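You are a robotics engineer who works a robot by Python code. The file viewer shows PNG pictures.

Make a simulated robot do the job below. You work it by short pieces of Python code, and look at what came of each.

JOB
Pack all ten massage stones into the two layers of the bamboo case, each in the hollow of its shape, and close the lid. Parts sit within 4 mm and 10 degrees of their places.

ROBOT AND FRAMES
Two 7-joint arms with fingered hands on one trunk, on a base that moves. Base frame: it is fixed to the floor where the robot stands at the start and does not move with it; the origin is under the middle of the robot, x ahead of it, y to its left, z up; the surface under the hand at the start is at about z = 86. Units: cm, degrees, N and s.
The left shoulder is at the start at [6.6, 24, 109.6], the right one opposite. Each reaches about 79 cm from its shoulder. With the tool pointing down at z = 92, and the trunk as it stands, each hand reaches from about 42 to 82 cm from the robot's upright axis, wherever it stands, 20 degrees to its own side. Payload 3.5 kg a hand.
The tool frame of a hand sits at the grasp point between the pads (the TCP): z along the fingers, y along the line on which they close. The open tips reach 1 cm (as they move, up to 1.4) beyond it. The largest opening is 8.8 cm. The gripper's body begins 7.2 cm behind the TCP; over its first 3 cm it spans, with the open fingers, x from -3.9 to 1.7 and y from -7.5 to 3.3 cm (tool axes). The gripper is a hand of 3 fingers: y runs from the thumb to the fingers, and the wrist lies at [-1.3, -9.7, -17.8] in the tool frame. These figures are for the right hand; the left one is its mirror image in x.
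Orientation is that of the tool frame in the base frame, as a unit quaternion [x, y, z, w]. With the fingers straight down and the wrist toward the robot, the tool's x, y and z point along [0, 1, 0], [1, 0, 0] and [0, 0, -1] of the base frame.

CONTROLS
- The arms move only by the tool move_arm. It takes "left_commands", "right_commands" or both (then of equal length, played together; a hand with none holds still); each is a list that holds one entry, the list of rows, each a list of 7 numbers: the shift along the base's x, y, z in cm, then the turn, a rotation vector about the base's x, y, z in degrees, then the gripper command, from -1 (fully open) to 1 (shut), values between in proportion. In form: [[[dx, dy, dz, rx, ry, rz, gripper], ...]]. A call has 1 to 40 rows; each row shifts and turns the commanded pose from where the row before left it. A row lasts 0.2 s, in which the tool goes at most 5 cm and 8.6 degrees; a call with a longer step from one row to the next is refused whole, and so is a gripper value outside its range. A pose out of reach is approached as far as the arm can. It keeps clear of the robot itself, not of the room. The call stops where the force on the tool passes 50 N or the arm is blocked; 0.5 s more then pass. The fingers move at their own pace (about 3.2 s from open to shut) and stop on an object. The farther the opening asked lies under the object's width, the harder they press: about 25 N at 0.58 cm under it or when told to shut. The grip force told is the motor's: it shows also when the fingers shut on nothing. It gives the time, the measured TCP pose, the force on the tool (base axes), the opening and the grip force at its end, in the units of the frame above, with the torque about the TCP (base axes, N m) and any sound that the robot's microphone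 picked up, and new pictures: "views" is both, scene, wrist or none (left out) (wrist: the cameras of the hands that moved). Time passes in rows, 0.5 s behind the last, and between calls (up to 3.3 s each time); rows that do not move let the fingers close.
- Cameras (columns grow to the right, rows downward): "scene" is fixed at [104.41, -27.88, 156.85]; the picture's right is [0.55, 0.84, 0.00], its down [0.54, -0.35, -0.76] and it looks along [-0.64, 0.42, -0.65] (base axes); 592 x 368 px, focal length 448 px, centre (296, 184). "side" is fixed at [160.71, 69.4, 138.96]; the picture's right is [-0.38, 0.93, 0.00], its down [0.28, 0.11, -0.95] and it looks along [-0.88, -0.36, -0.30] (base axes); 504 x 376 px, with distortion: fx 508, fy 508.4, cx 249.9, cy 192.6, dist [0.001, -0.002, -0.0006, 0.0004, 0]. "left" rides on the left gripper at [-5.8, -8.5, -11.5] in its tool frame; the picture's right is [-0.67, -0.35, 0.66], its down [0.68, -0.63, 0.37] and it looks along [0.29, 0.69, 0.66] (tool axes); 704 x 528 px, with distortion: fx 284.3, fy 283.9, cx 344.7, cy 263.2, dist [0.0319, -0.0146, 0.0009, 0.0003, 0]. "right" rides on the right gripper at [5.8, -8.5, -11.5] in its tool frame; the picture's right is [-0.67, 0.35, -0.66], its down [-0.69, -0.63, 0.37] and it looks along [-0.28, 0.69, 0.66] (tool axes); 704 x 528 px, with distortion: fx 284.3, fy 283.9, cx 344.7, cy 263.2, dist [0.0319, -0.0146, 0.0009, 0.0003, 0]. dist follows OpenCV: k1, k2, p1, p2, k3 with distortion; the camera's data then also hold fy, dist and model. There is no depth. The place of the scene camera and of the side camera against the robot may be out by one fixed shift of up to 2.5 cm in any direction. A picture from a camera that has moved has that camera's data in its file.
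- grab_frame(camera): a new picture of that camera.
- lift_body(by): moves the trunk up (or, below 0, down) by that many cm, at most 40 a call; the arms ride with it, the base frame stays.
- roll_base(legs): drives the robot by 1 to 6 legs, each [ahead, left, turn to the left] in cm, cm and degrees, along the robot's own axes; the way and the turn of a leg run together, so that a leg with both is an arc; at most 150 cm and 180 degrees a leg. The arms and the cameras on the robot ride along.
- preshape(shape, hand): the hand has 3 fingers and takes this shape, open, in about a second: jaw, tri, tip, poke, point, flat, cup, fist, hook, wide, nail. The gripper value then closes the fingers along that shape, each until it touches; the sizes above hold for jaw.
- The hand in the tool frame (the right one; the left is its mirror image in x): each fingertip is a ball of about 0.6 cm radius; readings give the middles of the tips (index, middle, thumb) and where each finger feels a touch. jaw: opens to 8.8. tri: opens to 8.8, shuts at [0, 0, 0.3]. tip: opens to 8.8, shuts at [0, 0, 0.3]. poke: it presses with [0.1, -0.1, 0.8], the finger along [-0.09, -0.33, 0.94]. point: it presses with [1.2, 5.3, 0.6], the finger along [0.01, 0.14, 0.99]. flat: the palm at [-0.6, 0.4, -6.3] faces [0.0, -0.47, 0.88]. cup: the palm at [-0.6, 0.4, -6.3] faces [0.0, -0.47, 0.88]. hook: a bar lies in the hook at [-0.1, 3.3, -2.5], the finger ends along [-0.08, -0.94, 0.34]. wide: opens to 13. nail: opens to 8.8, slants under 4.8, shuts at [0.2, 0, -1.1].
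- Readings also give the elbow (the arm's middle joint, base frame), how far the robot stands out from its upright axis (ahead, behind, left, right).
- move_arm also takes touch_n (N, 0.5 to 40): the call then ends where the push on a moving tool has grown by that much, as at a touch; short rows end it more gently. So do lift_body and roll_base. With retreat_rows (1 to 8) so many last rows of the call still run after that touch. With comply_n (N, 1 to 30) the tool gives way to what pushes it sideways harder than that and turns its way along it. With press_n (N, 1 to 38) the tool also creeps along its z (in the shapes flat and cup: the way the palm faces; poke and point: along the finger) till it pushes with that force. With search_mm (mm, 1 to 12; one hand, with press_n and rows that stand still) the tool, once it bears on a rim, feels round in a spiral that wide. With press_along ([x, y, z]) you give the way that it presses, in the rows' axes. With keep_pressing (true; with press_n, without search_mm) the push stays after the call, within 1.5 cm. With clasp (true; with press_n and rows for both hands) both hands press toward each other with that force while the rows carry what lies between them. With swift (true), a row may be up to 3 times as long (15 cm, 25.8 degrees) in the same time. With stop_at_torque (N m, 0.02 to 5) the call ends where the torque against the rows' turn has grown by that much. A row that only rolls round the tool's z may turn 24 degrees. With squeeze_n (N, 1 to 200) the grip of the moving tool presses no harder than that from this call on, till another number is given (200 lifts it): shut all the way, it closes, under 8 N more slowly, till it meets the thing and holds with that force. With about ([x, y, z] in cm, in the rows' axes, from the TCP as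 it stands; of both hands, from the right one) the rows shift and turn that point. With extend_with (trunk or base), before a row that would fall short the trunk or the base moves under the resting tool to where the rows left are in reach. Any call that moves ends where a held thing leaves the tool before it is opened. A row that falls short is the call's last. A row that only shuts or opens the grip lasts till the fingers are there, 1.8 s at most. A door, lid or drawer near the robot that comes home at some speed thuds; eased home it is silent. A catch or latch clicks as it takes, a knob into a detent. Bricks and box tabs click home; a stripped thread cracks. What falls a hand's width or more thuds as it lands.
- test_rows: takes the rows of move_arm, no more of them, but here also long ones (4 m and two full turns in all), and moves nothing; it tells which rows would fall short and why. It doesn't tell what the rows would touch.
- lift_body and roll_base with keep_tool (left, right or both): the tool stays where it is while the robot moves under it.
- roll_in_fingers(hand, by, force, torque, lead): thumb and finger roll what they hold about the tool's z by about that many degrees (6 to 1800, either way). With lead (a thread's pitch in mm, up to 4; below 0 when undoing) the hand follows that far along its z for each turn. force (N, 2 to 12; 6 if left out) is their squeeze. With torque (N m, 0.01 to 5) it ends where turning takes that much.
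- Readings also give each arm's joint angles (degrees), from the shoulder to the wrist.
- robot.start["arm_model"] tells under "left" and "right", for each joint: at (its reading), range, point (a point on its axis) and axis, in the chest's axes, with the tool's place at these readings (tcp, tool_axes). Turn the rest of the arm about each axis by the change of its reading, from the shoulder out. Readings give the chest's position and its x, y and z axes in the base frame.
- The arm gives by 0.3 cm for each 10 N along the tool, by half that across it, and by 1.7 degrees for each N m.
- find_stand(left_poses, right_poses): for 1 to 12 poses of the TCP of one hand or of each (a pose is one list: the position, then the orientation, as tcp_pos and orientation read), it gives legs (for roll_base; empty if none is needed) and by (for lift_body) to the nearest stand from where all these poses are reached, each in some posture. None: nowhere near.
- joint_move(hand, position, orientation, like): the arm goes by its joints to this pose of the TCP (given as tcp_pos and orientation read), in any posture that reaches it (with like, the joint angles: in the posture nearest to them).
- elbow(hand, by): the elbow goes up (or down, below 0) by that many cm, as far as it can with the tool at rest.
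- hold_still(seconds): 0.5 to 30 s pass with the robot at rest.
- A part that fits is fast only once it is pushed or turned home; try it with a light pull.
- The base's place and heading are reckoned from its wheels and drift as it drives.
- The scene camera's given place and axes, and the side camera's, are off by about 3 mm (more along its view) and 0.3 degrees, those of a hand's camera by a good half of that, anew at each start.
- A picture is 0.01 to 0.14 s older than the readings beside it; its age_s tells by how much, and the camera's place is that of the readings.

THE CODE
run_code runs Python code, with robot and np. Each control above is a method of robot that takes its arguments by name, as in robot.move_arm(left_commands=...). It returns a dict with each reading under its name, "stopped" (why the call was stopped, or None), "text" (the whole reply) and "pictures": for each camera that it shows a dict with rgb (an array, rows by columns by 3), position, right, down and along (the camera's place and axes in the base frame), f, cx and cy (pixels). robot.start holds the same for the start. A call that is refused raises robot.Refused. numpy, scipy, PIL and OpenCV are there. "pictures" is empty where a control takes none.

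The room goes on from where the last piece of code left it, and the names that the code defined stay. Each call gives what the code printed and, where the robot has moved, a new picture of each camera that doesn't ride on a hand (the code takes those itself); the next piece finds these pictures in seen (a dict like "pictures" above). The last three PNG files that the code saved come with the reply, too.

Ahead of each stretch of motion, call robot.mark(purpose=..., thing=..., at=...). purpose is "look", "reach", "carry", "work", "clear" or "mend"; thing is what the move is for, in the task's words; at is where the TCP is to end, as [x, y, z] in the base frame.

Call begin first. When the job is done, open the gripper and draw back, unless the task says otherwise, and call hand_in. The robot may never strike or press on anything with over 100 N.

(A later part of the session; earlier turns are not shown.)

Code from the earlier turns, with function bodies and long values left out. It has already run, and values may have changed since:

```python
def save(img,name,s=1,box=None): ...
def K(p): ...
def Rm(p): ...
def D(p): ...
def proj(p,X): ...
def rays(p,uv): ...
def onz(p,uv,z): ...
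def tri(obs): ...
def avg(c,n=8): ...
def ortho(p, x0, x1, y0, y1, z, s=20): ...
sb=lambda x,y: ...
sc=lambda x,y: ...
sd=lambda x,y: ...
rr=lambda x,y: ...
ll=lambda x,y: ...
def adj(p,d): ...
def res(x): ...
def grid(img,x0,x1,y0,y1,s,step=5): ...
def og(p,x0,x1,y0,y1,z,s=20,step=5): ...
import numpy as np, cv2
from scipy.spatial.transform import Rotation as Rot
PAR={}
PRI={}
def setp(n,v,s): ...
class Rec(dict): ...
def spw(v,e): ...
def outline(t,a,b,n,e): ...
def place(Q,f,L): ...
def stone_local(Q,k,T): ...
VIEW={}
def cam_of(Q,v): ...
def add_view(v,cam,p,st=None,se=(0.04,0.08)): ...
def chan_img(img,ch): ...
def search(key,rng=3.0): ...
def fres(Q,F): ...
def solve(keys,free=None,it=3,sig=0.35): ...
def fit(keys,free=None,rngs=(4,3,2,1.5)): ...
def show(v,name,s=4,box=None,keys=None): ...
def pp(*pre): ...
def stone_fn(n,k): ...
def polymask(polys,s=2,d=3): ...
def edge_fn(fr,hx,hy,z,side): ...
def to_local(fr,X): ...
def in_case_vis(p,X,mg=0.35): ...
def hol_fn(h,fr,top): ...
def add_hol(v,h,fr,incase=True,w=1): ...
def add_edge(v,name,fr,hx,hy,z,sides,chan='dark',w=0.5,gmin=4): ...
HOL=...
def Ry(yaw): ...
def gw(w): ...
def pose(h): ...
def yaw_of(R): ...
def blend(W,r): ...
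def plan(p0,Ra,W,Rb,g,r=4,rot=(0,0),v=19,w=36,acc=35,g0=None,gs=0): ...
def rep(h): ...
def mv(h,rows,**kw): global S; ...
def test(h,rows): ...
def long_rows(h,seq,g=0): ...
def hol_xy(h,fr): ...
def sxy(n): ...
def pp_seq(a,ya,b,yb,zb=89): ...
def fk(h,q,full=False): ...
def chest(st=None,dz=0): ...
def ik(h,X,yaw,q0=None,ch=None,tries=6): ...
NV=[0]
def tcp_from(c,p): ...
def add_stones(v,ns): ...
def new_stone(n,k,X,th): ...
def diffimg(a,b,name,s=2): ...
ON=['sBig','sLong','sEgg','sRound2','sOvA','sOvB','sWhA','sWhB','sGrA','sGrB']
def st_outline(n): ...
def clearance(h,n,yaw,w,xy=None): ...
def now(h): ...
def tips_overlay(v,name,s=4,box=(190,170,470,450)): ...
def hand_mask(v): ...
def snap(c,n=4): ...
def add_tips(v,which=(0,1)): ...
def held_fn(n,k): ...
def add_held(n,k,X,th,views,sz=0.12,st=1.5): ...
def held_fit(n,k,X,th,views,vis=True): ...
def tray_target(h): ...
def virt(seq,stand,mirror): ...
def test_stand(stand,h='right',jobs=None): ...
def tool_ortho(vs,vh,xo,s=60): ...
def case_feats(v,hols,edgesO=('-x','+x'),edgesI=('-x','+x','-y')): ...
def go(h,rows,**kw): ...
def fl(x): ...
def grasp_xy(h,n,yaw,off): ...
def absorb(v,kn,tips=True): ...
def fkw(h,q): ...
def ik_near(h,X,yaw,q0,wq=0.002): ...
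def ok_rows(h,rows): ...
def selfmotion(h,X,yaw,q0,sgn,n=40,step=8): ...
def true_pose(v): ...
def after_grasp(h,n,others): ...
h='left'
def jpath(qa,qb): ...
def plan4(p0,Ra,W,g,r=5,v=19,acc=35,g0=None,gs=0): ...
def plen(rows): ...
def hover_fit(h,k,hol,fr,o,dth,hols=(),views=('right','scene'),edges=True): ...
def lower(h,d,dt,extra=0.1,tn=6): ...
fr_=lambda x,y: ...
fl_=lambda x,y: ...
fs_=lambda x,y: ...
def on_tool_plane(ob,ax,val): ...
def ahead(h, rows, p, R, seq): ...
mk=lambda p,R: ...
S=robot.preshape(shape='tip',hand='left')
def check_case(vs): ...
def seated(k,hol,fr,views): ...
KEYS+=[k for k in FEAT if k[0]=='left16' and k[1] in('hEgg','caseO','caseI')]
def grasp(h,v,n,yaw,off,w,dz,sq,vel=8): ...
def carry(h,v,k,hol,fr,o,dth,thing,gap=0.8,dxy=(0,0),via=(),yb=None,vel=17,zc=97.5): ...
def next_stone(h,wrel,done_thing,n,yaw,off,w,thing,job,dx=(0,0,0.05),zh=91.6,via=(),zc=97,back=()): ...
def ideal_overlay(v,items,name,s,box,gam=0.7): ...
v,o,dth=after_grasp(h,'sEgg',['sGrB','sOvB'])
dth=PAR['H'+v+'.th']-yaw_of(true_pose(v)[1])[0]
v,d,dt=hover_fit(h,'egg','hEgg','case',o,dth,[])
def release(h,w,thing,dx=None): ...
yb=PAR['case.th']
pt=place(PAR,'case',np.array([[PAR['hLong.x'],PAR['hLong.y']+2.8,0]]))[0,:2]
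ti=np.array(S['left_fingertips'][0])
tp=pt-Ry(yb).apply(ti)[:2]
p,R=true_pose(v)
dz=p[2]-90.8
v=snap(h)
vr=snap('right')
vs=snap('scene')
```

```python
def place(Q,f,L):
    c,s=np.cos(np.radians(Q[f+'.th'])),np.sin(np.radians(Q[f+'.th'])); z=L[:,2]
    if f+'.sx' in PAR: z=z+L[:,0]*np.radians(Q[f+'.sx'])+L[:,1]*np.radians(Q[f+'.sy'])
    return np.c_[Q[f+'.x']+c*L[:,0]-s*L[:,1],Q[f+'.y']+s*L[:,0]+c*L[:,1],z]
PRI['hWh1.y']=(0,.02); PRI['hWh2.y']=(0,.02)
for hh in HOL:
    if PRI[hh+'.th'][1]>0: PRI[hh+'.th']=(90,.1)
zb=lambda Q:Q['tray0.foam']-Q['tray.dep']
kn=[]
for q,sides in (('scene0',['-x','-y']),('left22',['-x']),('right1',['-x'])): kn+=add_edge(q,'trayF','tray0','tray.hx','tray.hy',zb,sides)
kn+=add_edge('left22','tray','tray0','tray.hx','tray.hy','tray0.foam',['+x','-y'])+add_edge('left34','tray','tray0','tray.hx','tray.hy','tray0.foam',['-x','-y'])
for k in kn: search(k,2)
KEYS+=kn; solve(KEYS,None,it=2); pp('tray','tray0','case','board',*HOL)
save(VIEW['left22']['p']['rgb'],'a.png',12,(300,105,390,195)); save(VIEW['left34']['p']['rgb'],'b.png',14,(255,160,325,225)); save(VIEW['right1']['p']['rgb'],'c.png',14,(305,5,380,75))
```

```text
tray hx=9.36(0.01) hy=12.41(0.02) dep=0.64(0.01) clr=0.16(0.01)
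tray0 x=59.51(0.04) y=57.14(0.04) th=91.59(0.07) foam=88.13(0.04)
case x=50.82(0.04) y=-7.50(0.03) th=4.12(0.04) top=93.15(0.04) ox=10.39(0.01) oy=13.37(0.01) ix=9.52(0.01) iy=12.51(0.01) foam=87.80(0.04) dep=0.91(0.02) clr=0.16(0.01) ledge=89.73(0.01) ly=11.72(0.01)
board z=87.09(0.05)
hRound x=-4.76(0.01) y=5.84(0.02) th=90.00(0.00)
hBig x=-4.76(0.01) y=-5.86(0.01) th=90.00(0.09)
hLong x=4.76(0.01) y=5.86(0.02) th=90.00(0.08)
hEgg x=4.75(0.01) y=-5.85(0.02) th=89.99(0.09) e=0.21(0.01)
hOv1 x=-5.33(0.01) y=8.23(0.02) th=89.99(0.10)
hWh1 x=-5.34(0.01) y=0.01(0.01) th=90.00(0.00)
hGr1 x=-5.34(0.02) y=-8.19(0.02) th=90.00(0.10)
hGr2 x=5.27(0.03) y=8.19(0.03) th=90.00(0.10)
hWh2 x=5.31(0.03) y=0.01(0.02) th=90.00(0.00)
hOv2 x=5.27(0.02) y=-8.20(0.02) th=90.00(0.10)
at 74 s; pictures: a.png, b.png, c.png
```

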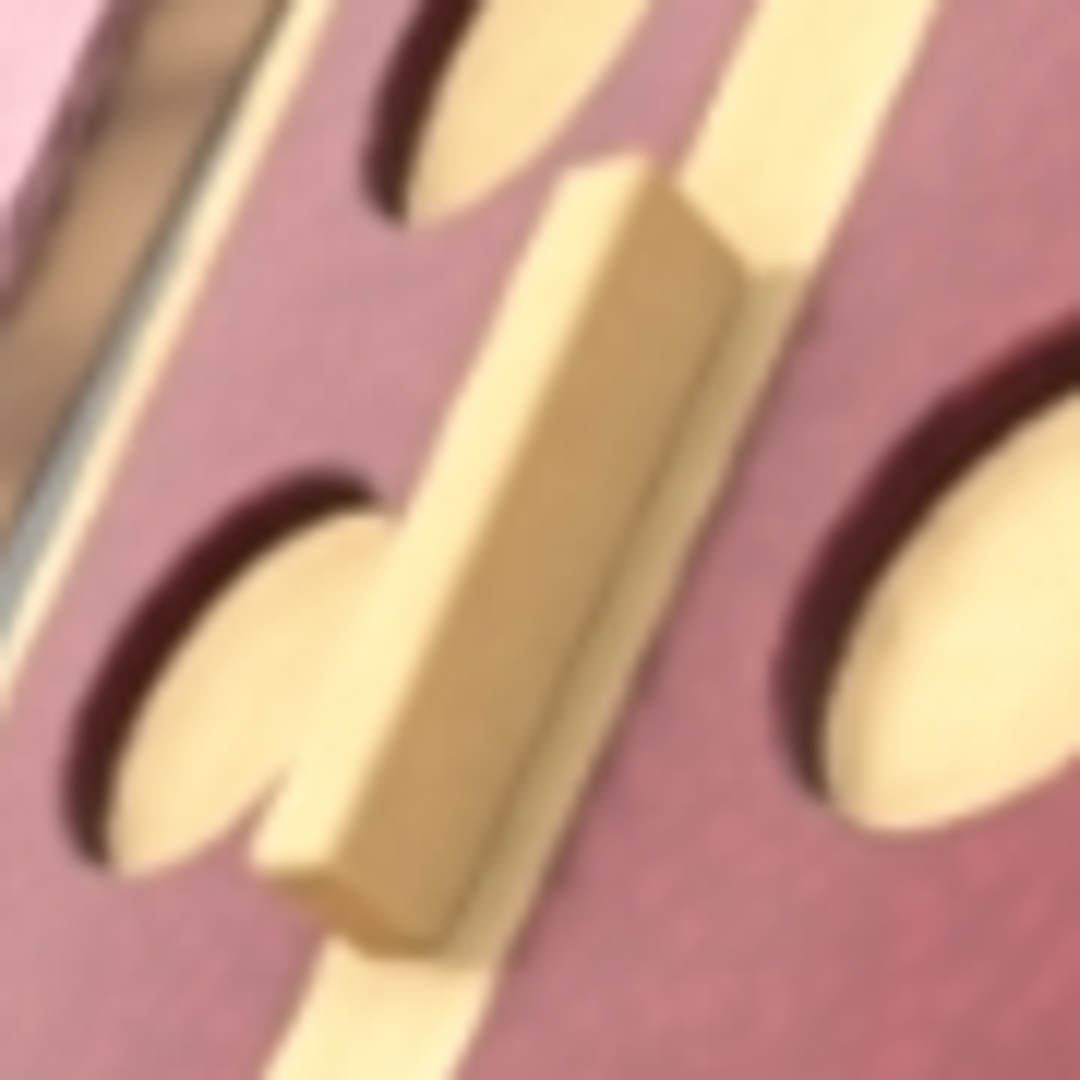

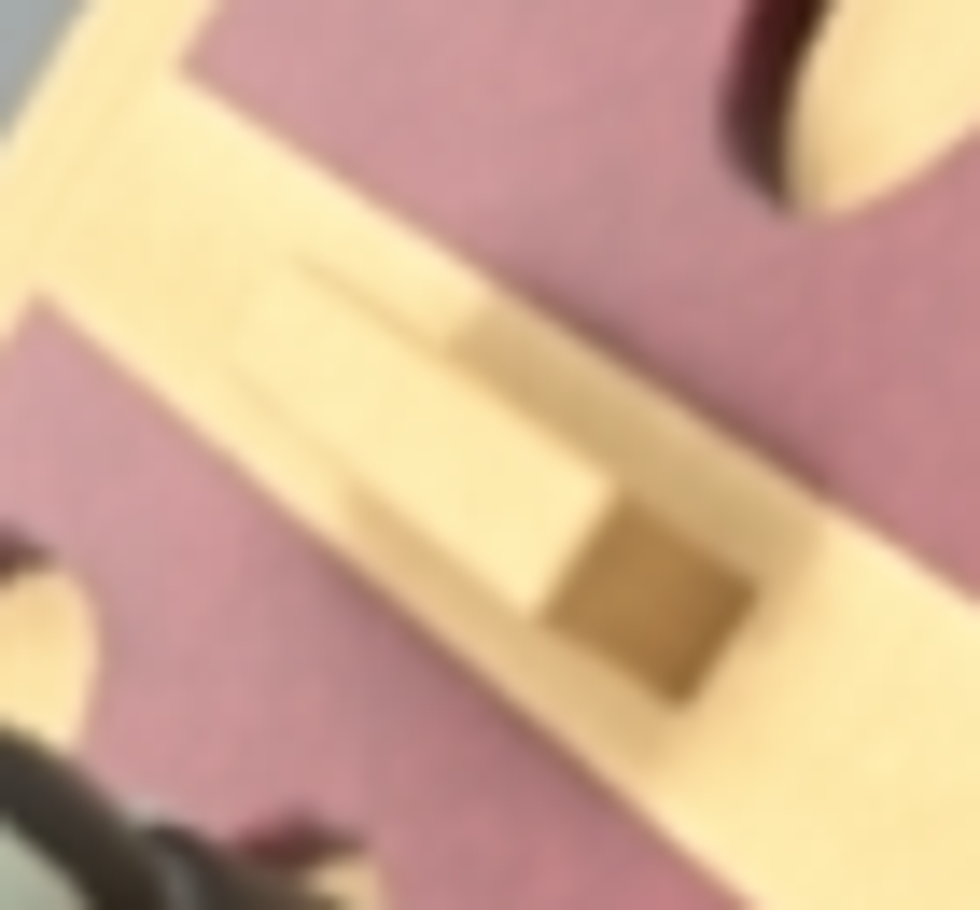

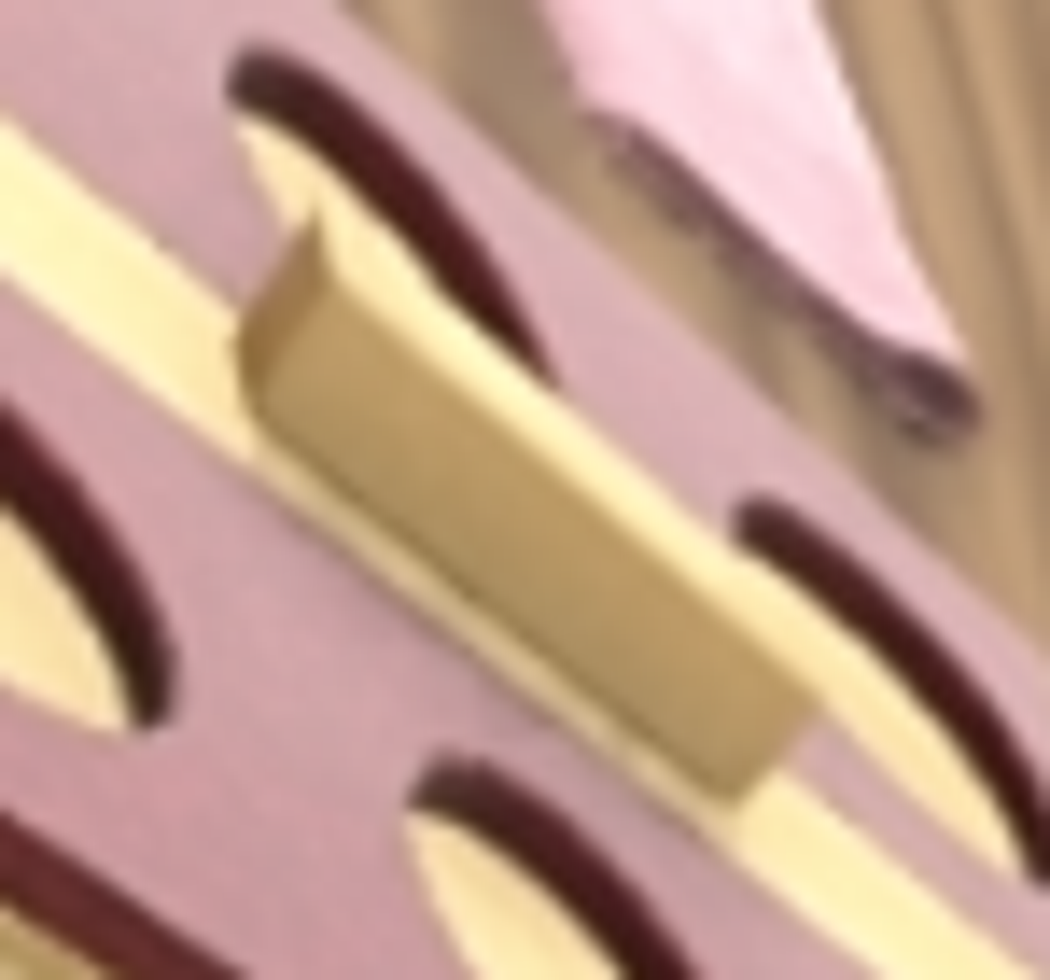

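```python
c1,c2,c3=[cam_of(PAR,q) for q in('left22','left34','right1')]
f1=lambda x,y:(c1,(300+x/12-.5,105+y/12-.5)); f2=lambda x,y:(c2,(255+x/14-.5,160+y/14-.5)); f3=lambda x,y:(c3,(305+x/14-.5,5+y/14-.5))
for ob in ([f1(328,868),f2(622,480),f3(332,262)],[f1(245,865),f2(535,622),f3(315,195)],[f1(435,955),f2(762,590),f3(258,415)],[f1(648,152),f3(828,700)],[f1(752,272),f3(738,812)]):
    X,e=tri(ob); print(to_local('tray0',X),'%.2f'%(X[2]-PAR['tray0.foam']),e)
yt=PAR['tray0.th']; ct=np.array([PAR['tray0.x'],PAR['tray0.y']]); at=ct-Ry(yt).apply([0.1,-0.08,0])[:2]
cc=np.array([PAR['case.x'],PAR['case.y']])
p,R=true_pose(v)
rows=plan4(p,R,[(*p[:2],96.5,4),(*at,96.5,yt),(*at,93.5,yt)],gw(5.6),r=[(2.5,3),(7,2.8)])
print(len(rows),ahead(h,rows,p,R,[((*at,89.3),yt),((*at,98),yt),((*cc,98),4.1),((*cc,92),4.1)]))
```

```text
[[-0.63  3.57]] 1.61 [0.06, 0.01, 0.06]
[[0.55 3.48]] 1.56 [0.05, 0.04, 0.02]
[[-0.55  3.41]] 0.16 [0.04, 0.03, 0.06]
[[-0.33 -3.57]] 1.45 [0.02, 0.02]
[[-0.54 -3.43]] 0.11 [0.0, 0.0]
21 every row is in reach
at 74 s; pictures: scene, side
```

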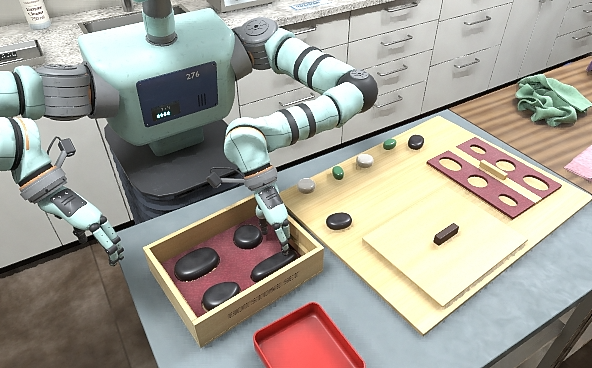

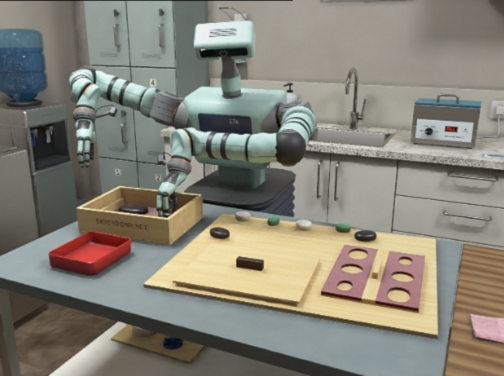

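```python
robot.mark(purpose='reach',thing='upper tray of the bamboo case',at=fl([*at,89.35]))
go(h,rows)
S=robot.preshape(shape='jaw',hand='left'); rep(h)
v=snap(h); vr=snap('right'); vs=snap('scene')
fit(case_feats(vr,[]),lambda n:n.startswith(vr+'.'),(3,1.5)); check_case(vs)
for k,hh in (('long','hLong'),('egg','hEgg'),('big','hBig'),('round','hRound')): seated(k,hh,'case',[vr,vs])
TH=['hOv1','hWh1','hGr1','hGr2','hWh2','hOv2']
kn=sum([add_hol(v,hh,'tray0',False) for hh in TH],[])
absorb(v,kn,False); pp('tray0','tray',*TH); p,R=true_pose(v); print(p,yaw_of(R))
show(v,'a.png',2); save(VIEW[vr]['p']['rgb'],'b.png',2.5,(0,0,360,320))
```

```text
left t=78.9 pos [59.64 57.11 93.11] ypr [91.15  0.12 -0.23] F [-0.6, 0.2, 0.2] T [0.0, 0.02, -0.03] w 5.8 grip 0.0 stop None
   tips [[0.06, 3.43, 0.35], [0.65, -0.29, -3.98], [0.0, -3.47, 0.28]] q [84.2, 72.3, -72.9, 56.6, 95.3, -108.5, 130.3] {"left joints allow a turn about the tool's z of": [120.0, -20.0]}
left t=79.8 pos [59.58 57.16 93.03] ypr [91.15  0.23 -0.11] F [0.3, -0.5, -0.7] T [-0.01, -0.01, 0.03] w 8.6 grip 0.0 stop None
   tips [[-0.47, 4.77, 0.24], [0.89, 4.53, 0.36], [0.05, -5.02, 0.12]] q [84.1, 72.2, -72.9, 56.5, 95.2, -108.4, 130.2] {}
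case shift {'case.x': np.float64(0.01), 'case.y': np.float64(0.01), 'case.th': np.float64(0.0)}
hLong off [-0.1   0.09  0.02] yaw -1.5 p -0.1 r 0.2 sd [0.01 0.03 0.01 0.42 2.2 ]
hEgg off [-0.12  0.12 -0.01] yaw -1.2 p -0.7 r -1.0 sd [0.02 0.02 0.01 0.83 1.67]
hBig off [-0.13  0.02  0.05] yaw -0.6 p 0.1 r -1.4 sd [0.02 0.03 0.02 0.68 1.39]
hRound off [-0.15 -0.04  0.02] yaw 0.0 p -1.4 r -1.2 sd [0.02 0.03 0.02 1.03 0.83]
view fit 0.1629228394695187
left51 e0=0.03(0.00) e1=-0.08(0.00) e2=0.06(0.00) e3=-0.00(0.04) e4=0.03(0.03) e5=0.05(0.02)
[('hOv1', 0.15, 45), ('hOv1', 0.25, 45), ('hWh1', 0.26, 65), ('hWh1', 0.14, 47), ('hGr1', 0.46, 79), ('hGr1', 0.26, 52), ('hWh2', 0.15, 38), ('hWh2', 0.46, 34), ('hOv2', 0.16, 55), ('hOv2', 0.16, 50)]
left51 e0=0.01(0.03) e1=-0.04(0.03) e2=0.04(0.02) e3=-0.07(0.06) e4=-0.02(0.05) e5=0.00(0.05)
left d0=0.16(0.02) d1=-0.18(0.02) d2=-0.09(0.04) d3=-0.16(0.04) d4=0.12(0.04) d5=0.07(0.04) bias=-0.20(0.03)
board z=87.10(0.04)
case x=50.80(0.04) y=-7.50(0.03) th=4.13(0.04) top=93.16(0.04) ox=10.39(0.01) oy=13.38(0.01) ix=9.52(0.01) iy=12.51(0.01) foam=87.81(0.04) dep=0.91(0.02) clr=0.16(0.01) ledge=89.73(0.01) ly=11.72(0.01)
tray0 x=59.49(0.03) y=57.15(0.03) th=91.60(0.07) foam=88.13(0.04)
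tray hx=9.35(0.01) hy=12.41(0.02) dep=0.64(0.01) clr=0.17(0.00)
hOv1 x=-5.33(0.01) y=8.22(0.02) th=90.00(0.09)
hWh1 x=-5.33(0.01) y=0.01(0.01) th=90.00(0.00)
hGr1 x=-5.34(0.01) y=-8.20(0.01) th=90.00(0.09)
hGr2 x=5.27(0.03) y=8.19(0.03) th=90.00(0.10)
hWh2 x=5.26(0.01) y=0.00(0.01) th=90.00(0.00)
hOv2 x=5.27(0.02) y=-8.20(0.02) th=90.01(0.10)
[59.58 57.06 93.23] [91.07  0.27 -0.17]
at 80 s; pictures: scene, side, a.png, b.png
```

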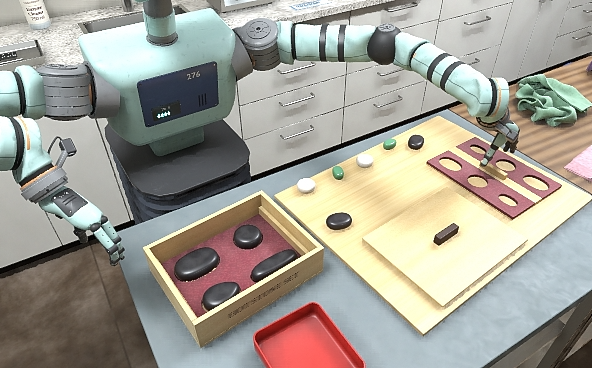

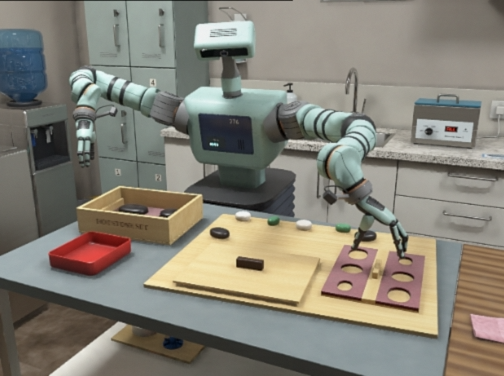

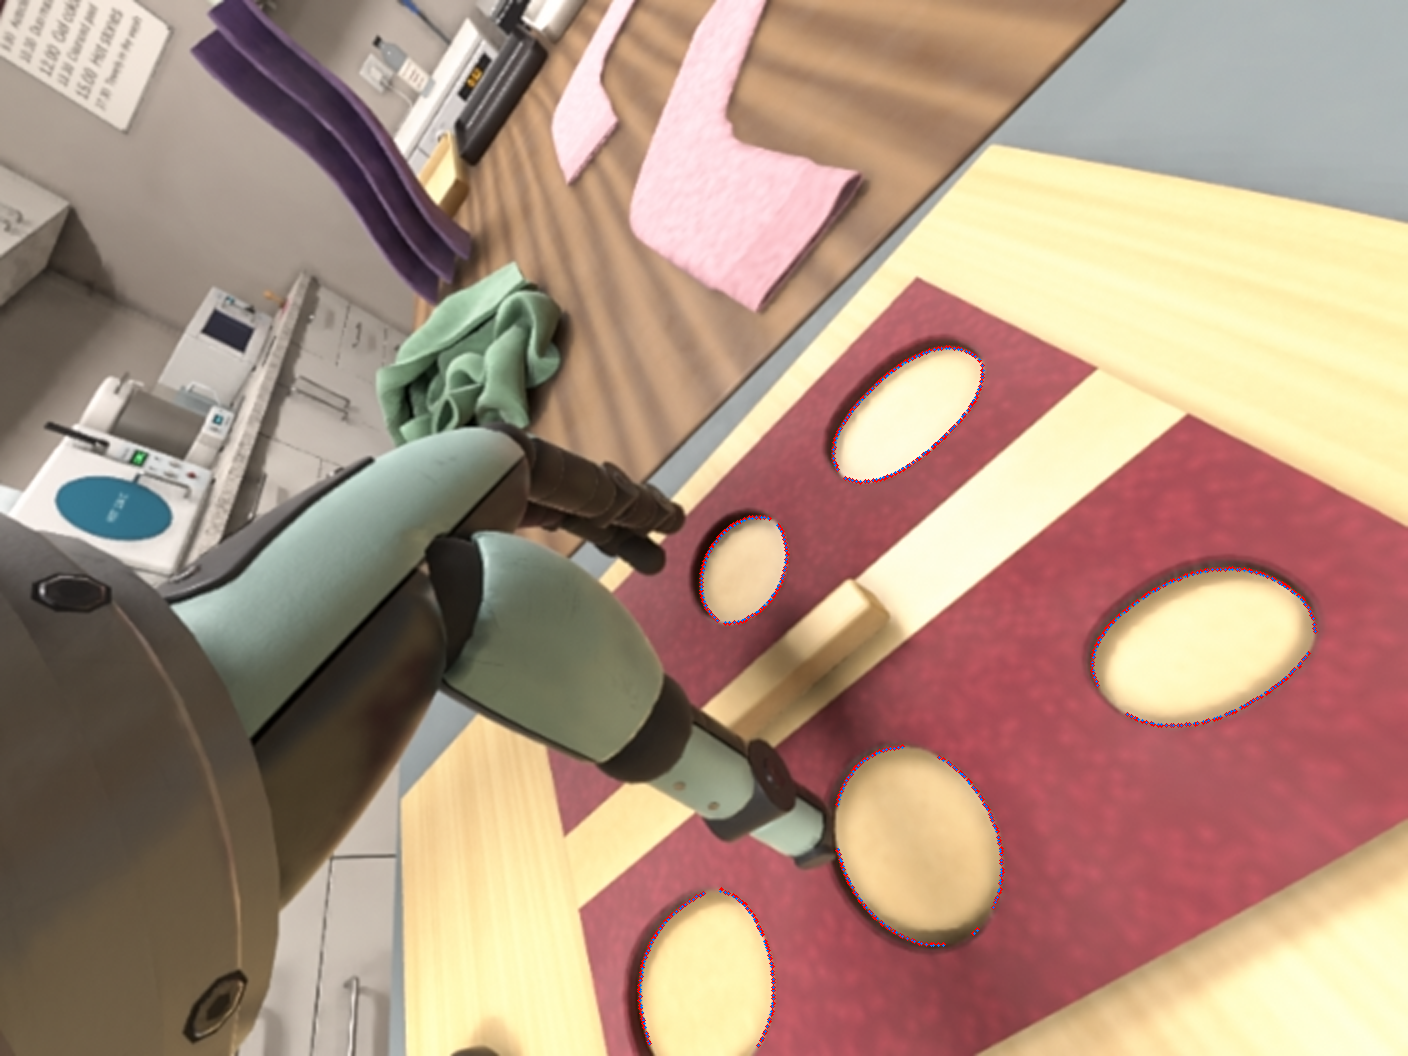

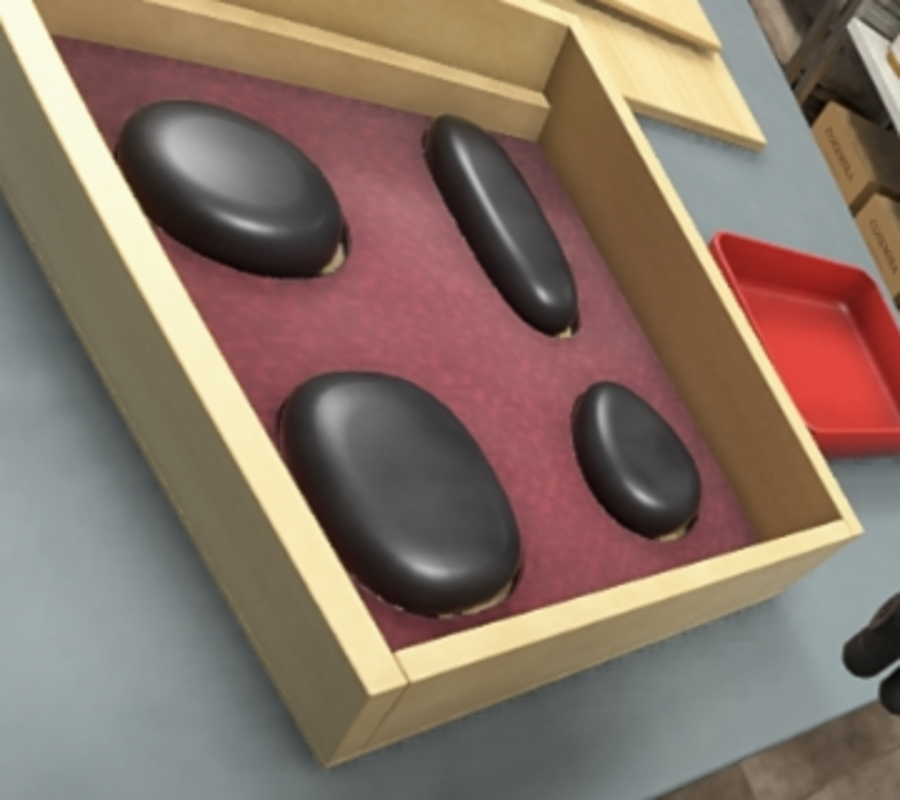

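```python
yt=PAR['tray0.th']; ct=np.array([PAR['tray0.x'],PAR['tray0.y']]); at=ct-Ry(yt).apply([0.1,-0.08,0])[:2]
rows=plan(p,R,[(*at,89.38)],Ry(yt),gw(2.4),v=2.6,acc=25)+[[0,0,0,0,0,0,1]]
go(h,rows,squeeze_n=22)
if S['left_finger_force']<15: mv(h,[[0,0,0,0,0,0,1]])
def tray_fit(name,X,th,views,incase=False,rng=(4,3,2,1.5),hols=TH):
    for q,val,s_ in [('x',X[0],.5),('y',X[1],.5),('foam',X[2],.5),('th',th,4),('sx',0,3),('sy',0,3)]: setp(name+'.'+q,val,s_)
    ks_=sum([add_hol(q,hh,name,incase,0.4 if VIEW[q]['cam']=='side' else 1) for q in views for hh in hols],[])
    r=fit(ks_,lambda q:q.startswith(name+'.'),rng); print('tray med %.2f'%r); pp(name)
    return np.array([PAR[name+'.'+q] for q in('x','y','foam')]),PAR[name+'.th']
v=snap(h); X,th=tray_fit('trayG',[*ct,PAR['tray0.foam']],yt,[v]); p,R=true_pose(v)
o=R.inv().apply(X-p); dth=th-yaw_of(R)[0]; print(p,yaw_of(R),o,dth)
show(v,'a.png',2)
```

```text
left t=83.2 pos [59.72 57.17 89.25] ypr [91.72 -0.11 -0.35] F [-0.1, 0.3, -0.1] T [0.01, -0.02, -0.04] w 0.69 grip 22.2 stop None
   tips [[-0.53, 0.8, 0.29], [0.86, 0.94, 0.28], [0.03, -1.05, 0.23]] q [80.5, 70.1, -73.3, 55.2, 92.2, -103.6, 130.6] {'left_touch': [[-0.58, 0.46, 0.31], [0.74, 0.59, 0.33], [0.04, -0.68, 0.15]], "left joints allow a turn about the tool's z of": [120.0, -20.0]}
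tray med 0.10
trayG x=59.34(0.00) y=57.24(0.00) foam=88.12(0.00) th=91.14(0.02) sx=0.02(0.04) sy=0.01(0.03)
[59.51 57.27 89.37] [91.65 -0.16 -0.27] [ 0.18 -0.03  1.24] -0.5094083814813359
at 83 s; pictures: scene, side, a.png
```

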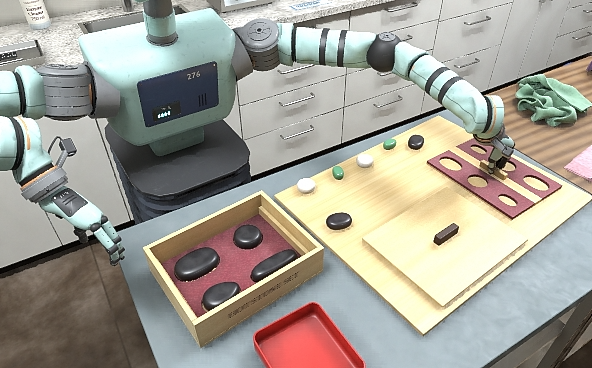

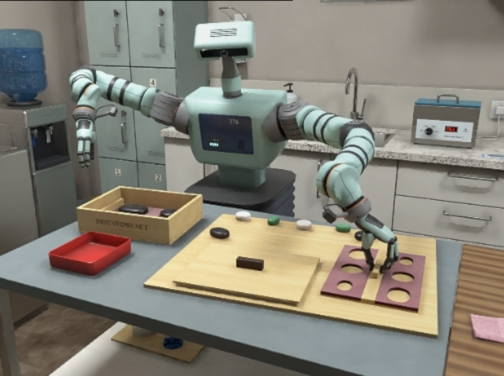

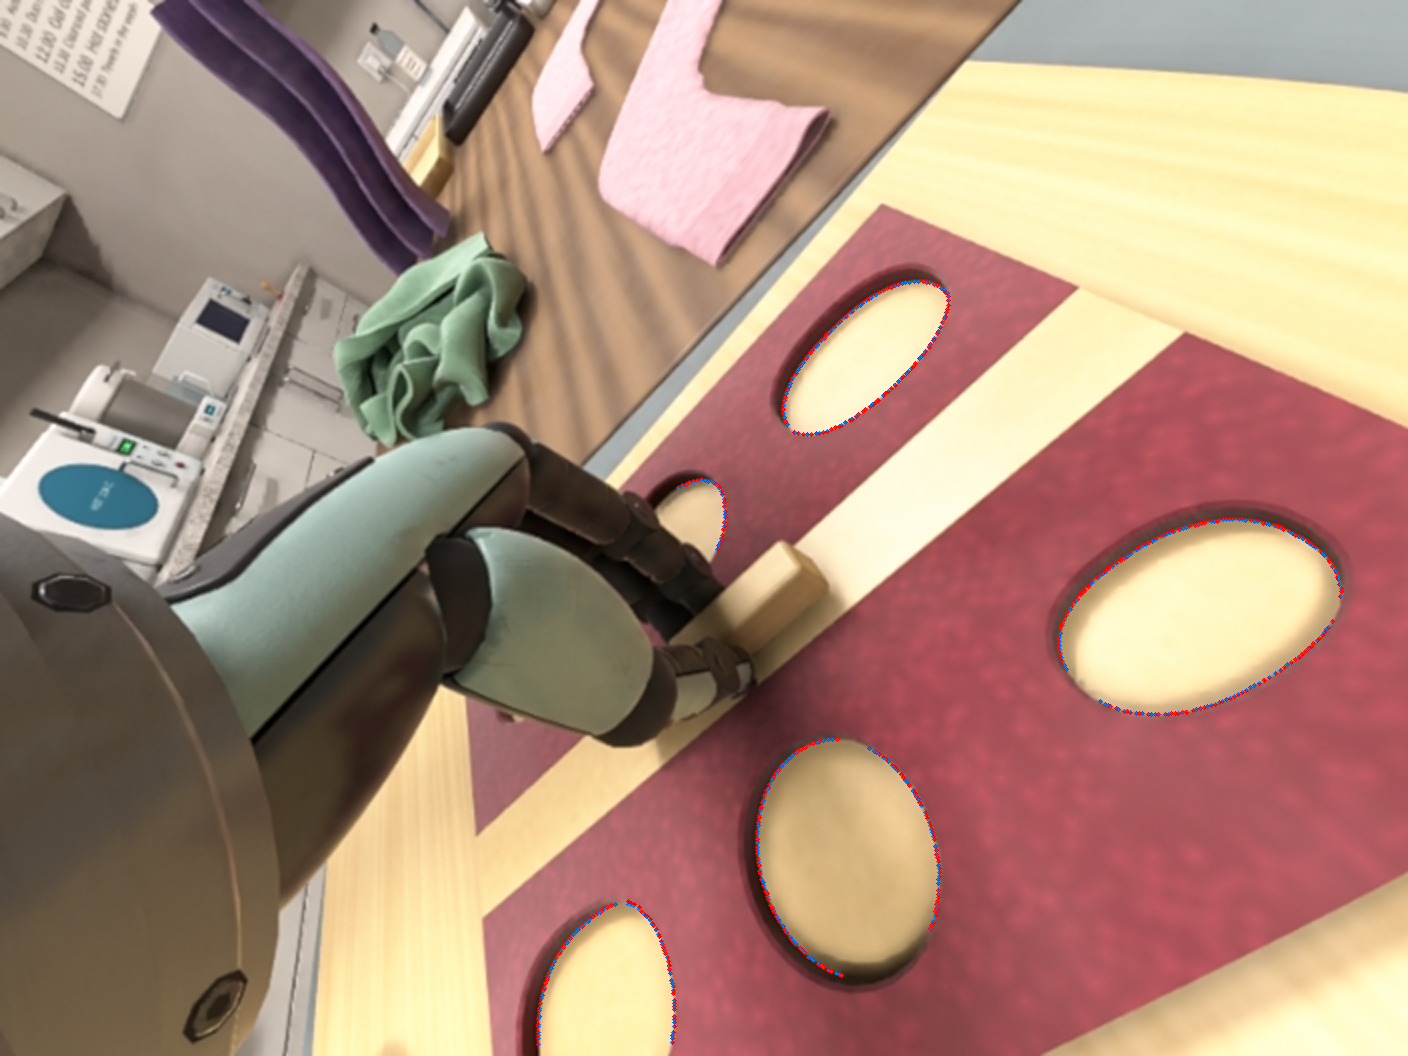

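```python
cc=np.array([PAR['case.x'],PAR['case.y']]); yb=PAR['case.th']-dth; tb=cc-Ry(yb).apply(o)[:2]
robot.mark(purpose='carry',thing='upper tray of the bamboo case',at=fl([*tb,92.0]))
t2=tb+[0,0.15]
go(h,plan4(p,R,[(*p[:2],98,yaw_of(R)[0]),(*t2,99,yb),(*t2,96.6,yb)],1,r=[(4,6),(5,2.2)],v=16,acc=25))
def tray_hover(name,incase=False):
    v=snap(h); vr=snap('right'); vs=snap('scene')
    for q in (v,vr):
        ks_=add_edge(q,'caseO','case','case.ox','case.oy','case.top',['-x','-y'])+add_edge(q,'caseI','case','case.ix','case.iy','case.top',['-x']+(['-y'] if q==vr or incase else []))
        if incase: ks_+=add_edge(q,'caseO','case','case.ox','case.oy','case.top',['+x'])+add_edge(q,'caseI','case','case.ix','case.iy','case.top',['+x'])
        if q==v and not incase: ks_=[k for k in ks_ if k[2]!='-y']
        fit(ks_,lambda n:n.startswith(q+'.'),(3,2,1.5)); pp(q)
    p,R=true_pose(v); X0=p+R.apply(o)
    X,th=tray_fit(name+'a',X0,yaw_of(R)[0]+dth,[v],incase,(8,6,4,2,1.5))
    tray_fit(name+'b',X,th,[vr,vs],incase)
    X,th=tray_fit(name,X,th,[v,vr,vs],incase)
    print('tcp',p,yaw_of(R),'delta',cc-X[:2],PAR['case.th']-th)
    show(v,'a.png',1.6); show(vr,'b.png',2.5,(0,0,380,320)); show(vs,'c.png',6,(130,170,340,355))
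    return v,X,th
v,X,th=tray_hover('trayH')
```

```text
left t=89.6 pos [51.06 -7.64 96.36] ypr [ 4.94 -0.01  0.16] F [-0.4, 0.9, -1.2] T [0.0, 0.03, -0.01] w 0.6 grip 22.1 stop None
   tips [[-0.56, 0.89, 0.25], [0.86, 0.94, 0.28], [-0.12, -1.03, 0.21]] q [102.1, 23.1, -69.5, 94.8, 96.3, -120.6, 135.2] {'left_touch': [[-0.52, 0.64, 0.28], [0.85, 0.71, 0.25], [-0.11, -0.63, 0.17]], "left joints allow a turn about the tool's z of": [160.0, -50.0]}
left55 e0=-0.02(0.01) e1=-0.00(0.04) e2=-0.05(0.03) e3=0.02(0.08) e4=-0.03(0.08) e5=0.01(0.06)
right56 e0=0.04(0.02) e1=-0.02(0.02) e2=0.01(0.04) e3=-0.02(0.07) e4=0.00(0.08) e5=-0.04(0.04)
tray med 0.11
trayHa x=51.01(0.00) y=-7.50(0.00) foam=95.42(0.00) th=5.56(0.02) sx=-2.54(0.04) sy=0.77(0.03)
tray med 0.10
trayHb x=50.96(0.00) y=-7.53(0.01) foam=95.27(0.00) th=5.54(0.03) sx=-2.59(0.03) sy=0.76(0.03)
tray med 0.52
trayH x=51.03(0.00) y=-7.50(0.00) foam=95.35(0.00) th=5.50(0.02) sx=-2.33(0.04) sy=0.82(0.03)
tcp [51.07 -7.68 96.7 ] [ 4.81 -0.04  0.25] delta [-0.23 -0.  ] -1.3702182232897107
at 90 s; pictures: scene, side, a.png, b.png, c.png
```

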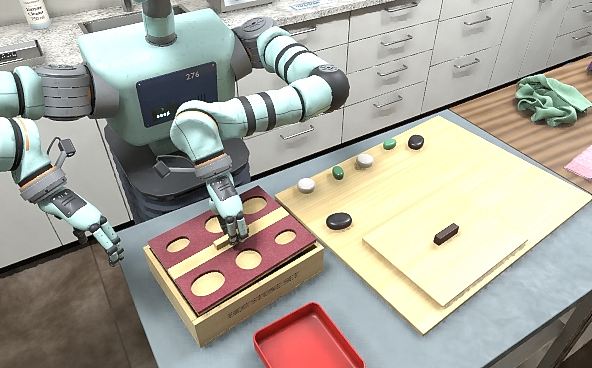

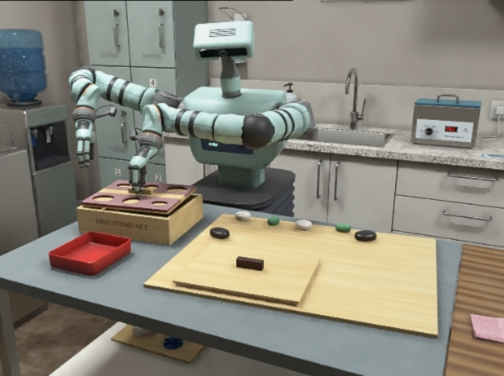

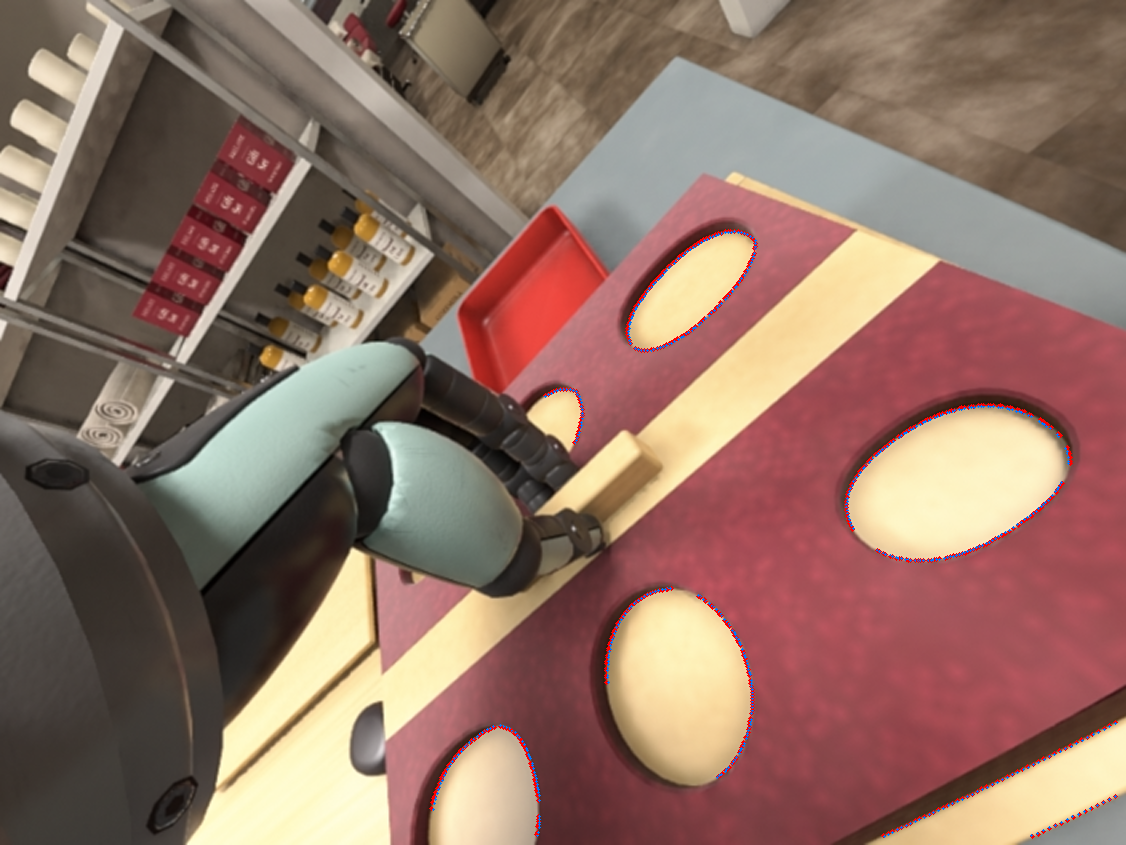

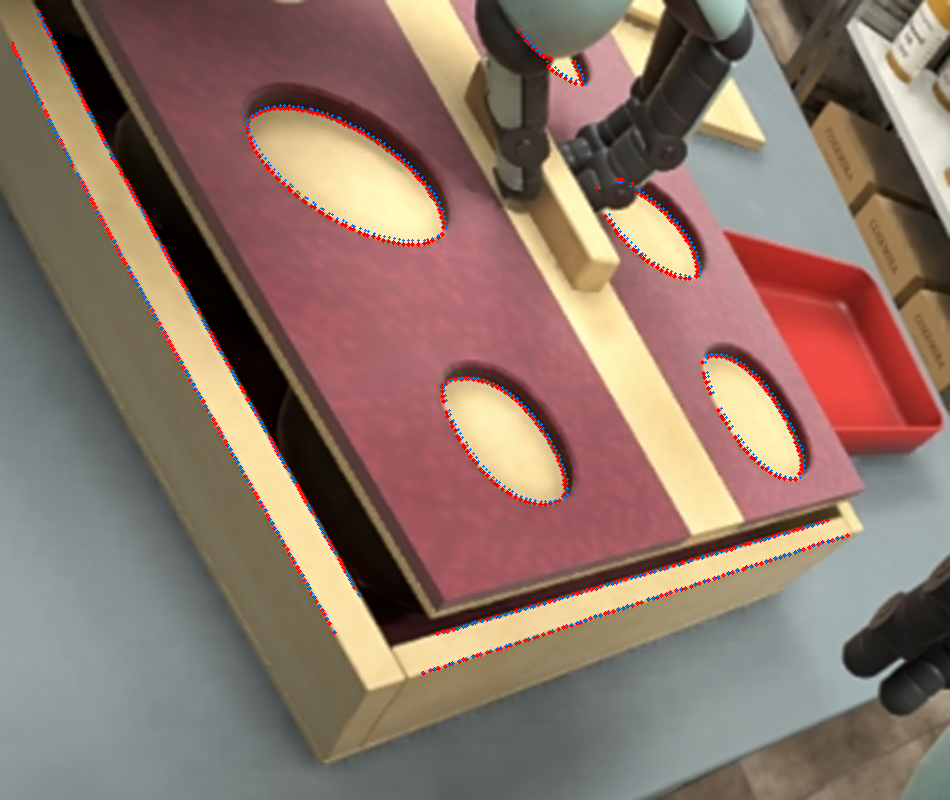

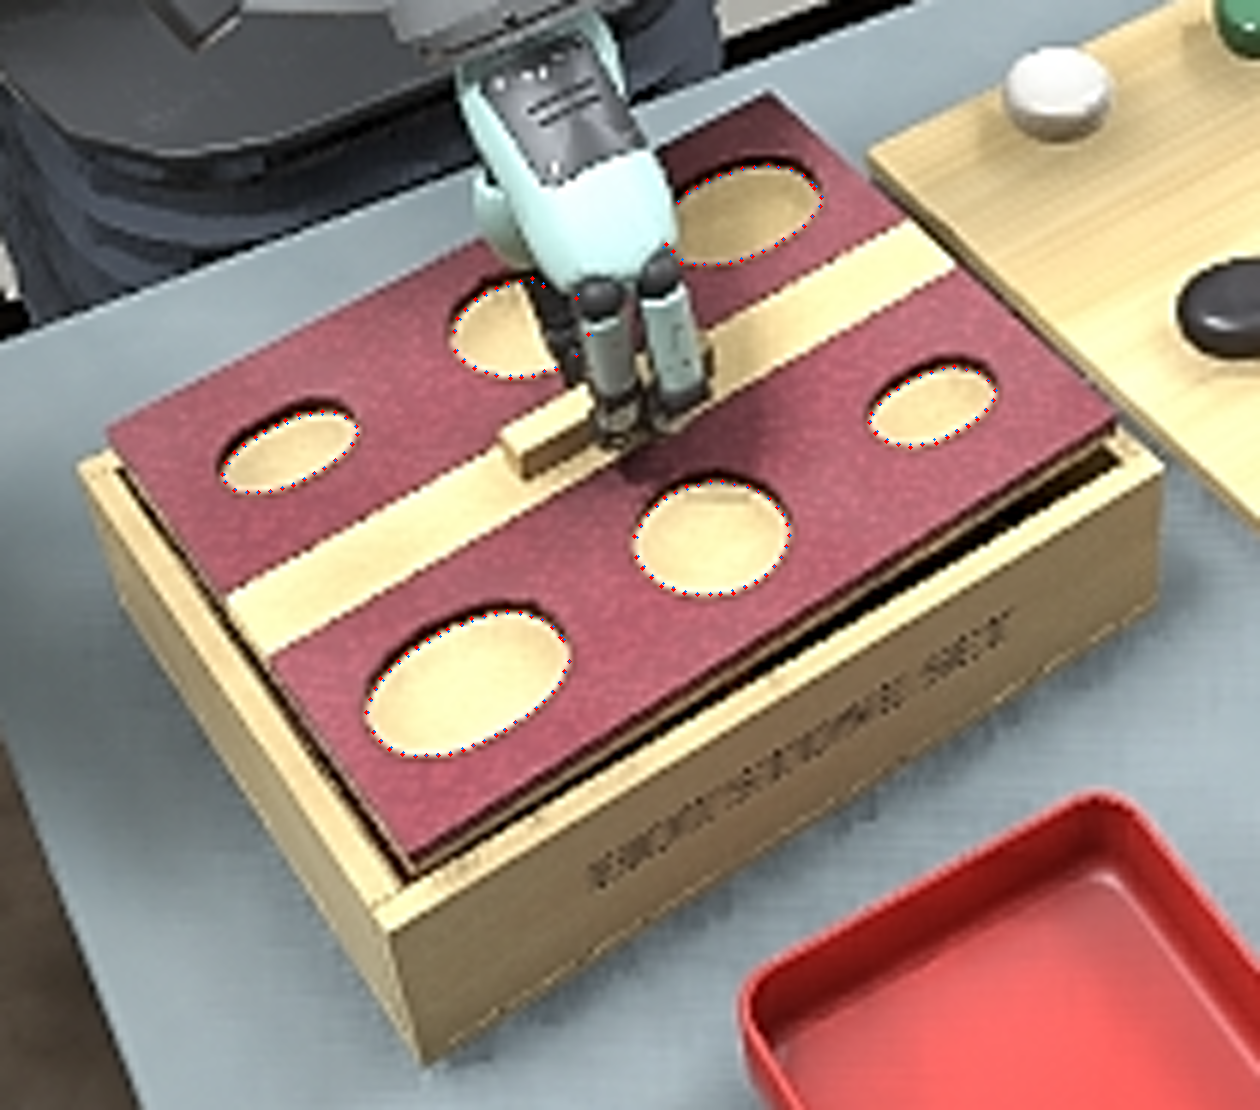

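```python
rv=Rot.from_euler('z',4.1,degrees=True).apply([-0.77,-2.56,-1.42]); dd=np.array([-0.19,0.0,-0.7])
go(h,[[*map(float,dd*f),*map(float,rv*g),1] for f,g in ((.3,.45),(.4,.4),(.3,.15))],touch_n=5)
dth=0.7
v,X,th=tray_hover('trayI')
```

```text
left t=90.7 pos [50.84 -7.59 95.78] ypr [ 3.66 -2.25 -0.56] F [-0.1, -0.6, -1.6] T [-0.04, 0.0, -0.01] w 0.53 grip 22.1 stop None
   tips [[-0.56, 0.89, 0.25], [1.02, 0.79, 0.31], [-0.12, -1.03, 0.21]] q [100.8, 23.6, -70.1, 97.7, 92.6, -119.7, 135.7] {'left_touch': [[-0.51, 0.58, 0.33], [1.05, 0.48, 0.27], [0.05, -0.62, 0.17]], "left joints allow a turn about the tool's z of": [170.0, -40.0]}
left58 e0=0.05(0.01) e1=0.00(0.04) e2=-0.06(0.03) e3=0.02(0.08) e4=-0.05(0.08) e5=-0.01(0.06)
right59 e0=0.03(0.02) e1=-0.01(0.02) e2=0.02(0.04) e3=-0.01(0.07) e4=0.01(0.08) e5=-0.05(0.04)
tray med 0.10
trayIa x=50.81(0.00) y=-7.49(0.00) foam=94.80(0.00) th=7.10(0.02) sx=0.31(0.03) sy=0.41(0.03)
tray med 0.17
trayIb x=50.78(0.00) y=-7.48(0.01) foam=94.68(0.00) th=7.02(0.03) sx=0.15(0.03) sy=0.34(0.03)
tray med 0.42
trayI x=50.82(0.00) y=-7.49(0.00) foam=94.74(0.00) th=7.05(0.01) sx=0.05(0.03) sy=0.43(0.03)
tcp [50.85 -7.69 96.07] [ 3.51 -2.43 -0.42] delta [-0.01 -0.02] -2.920474019896278
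at 91 s; pictures: scene, side, a.png, b.png, c.png
```

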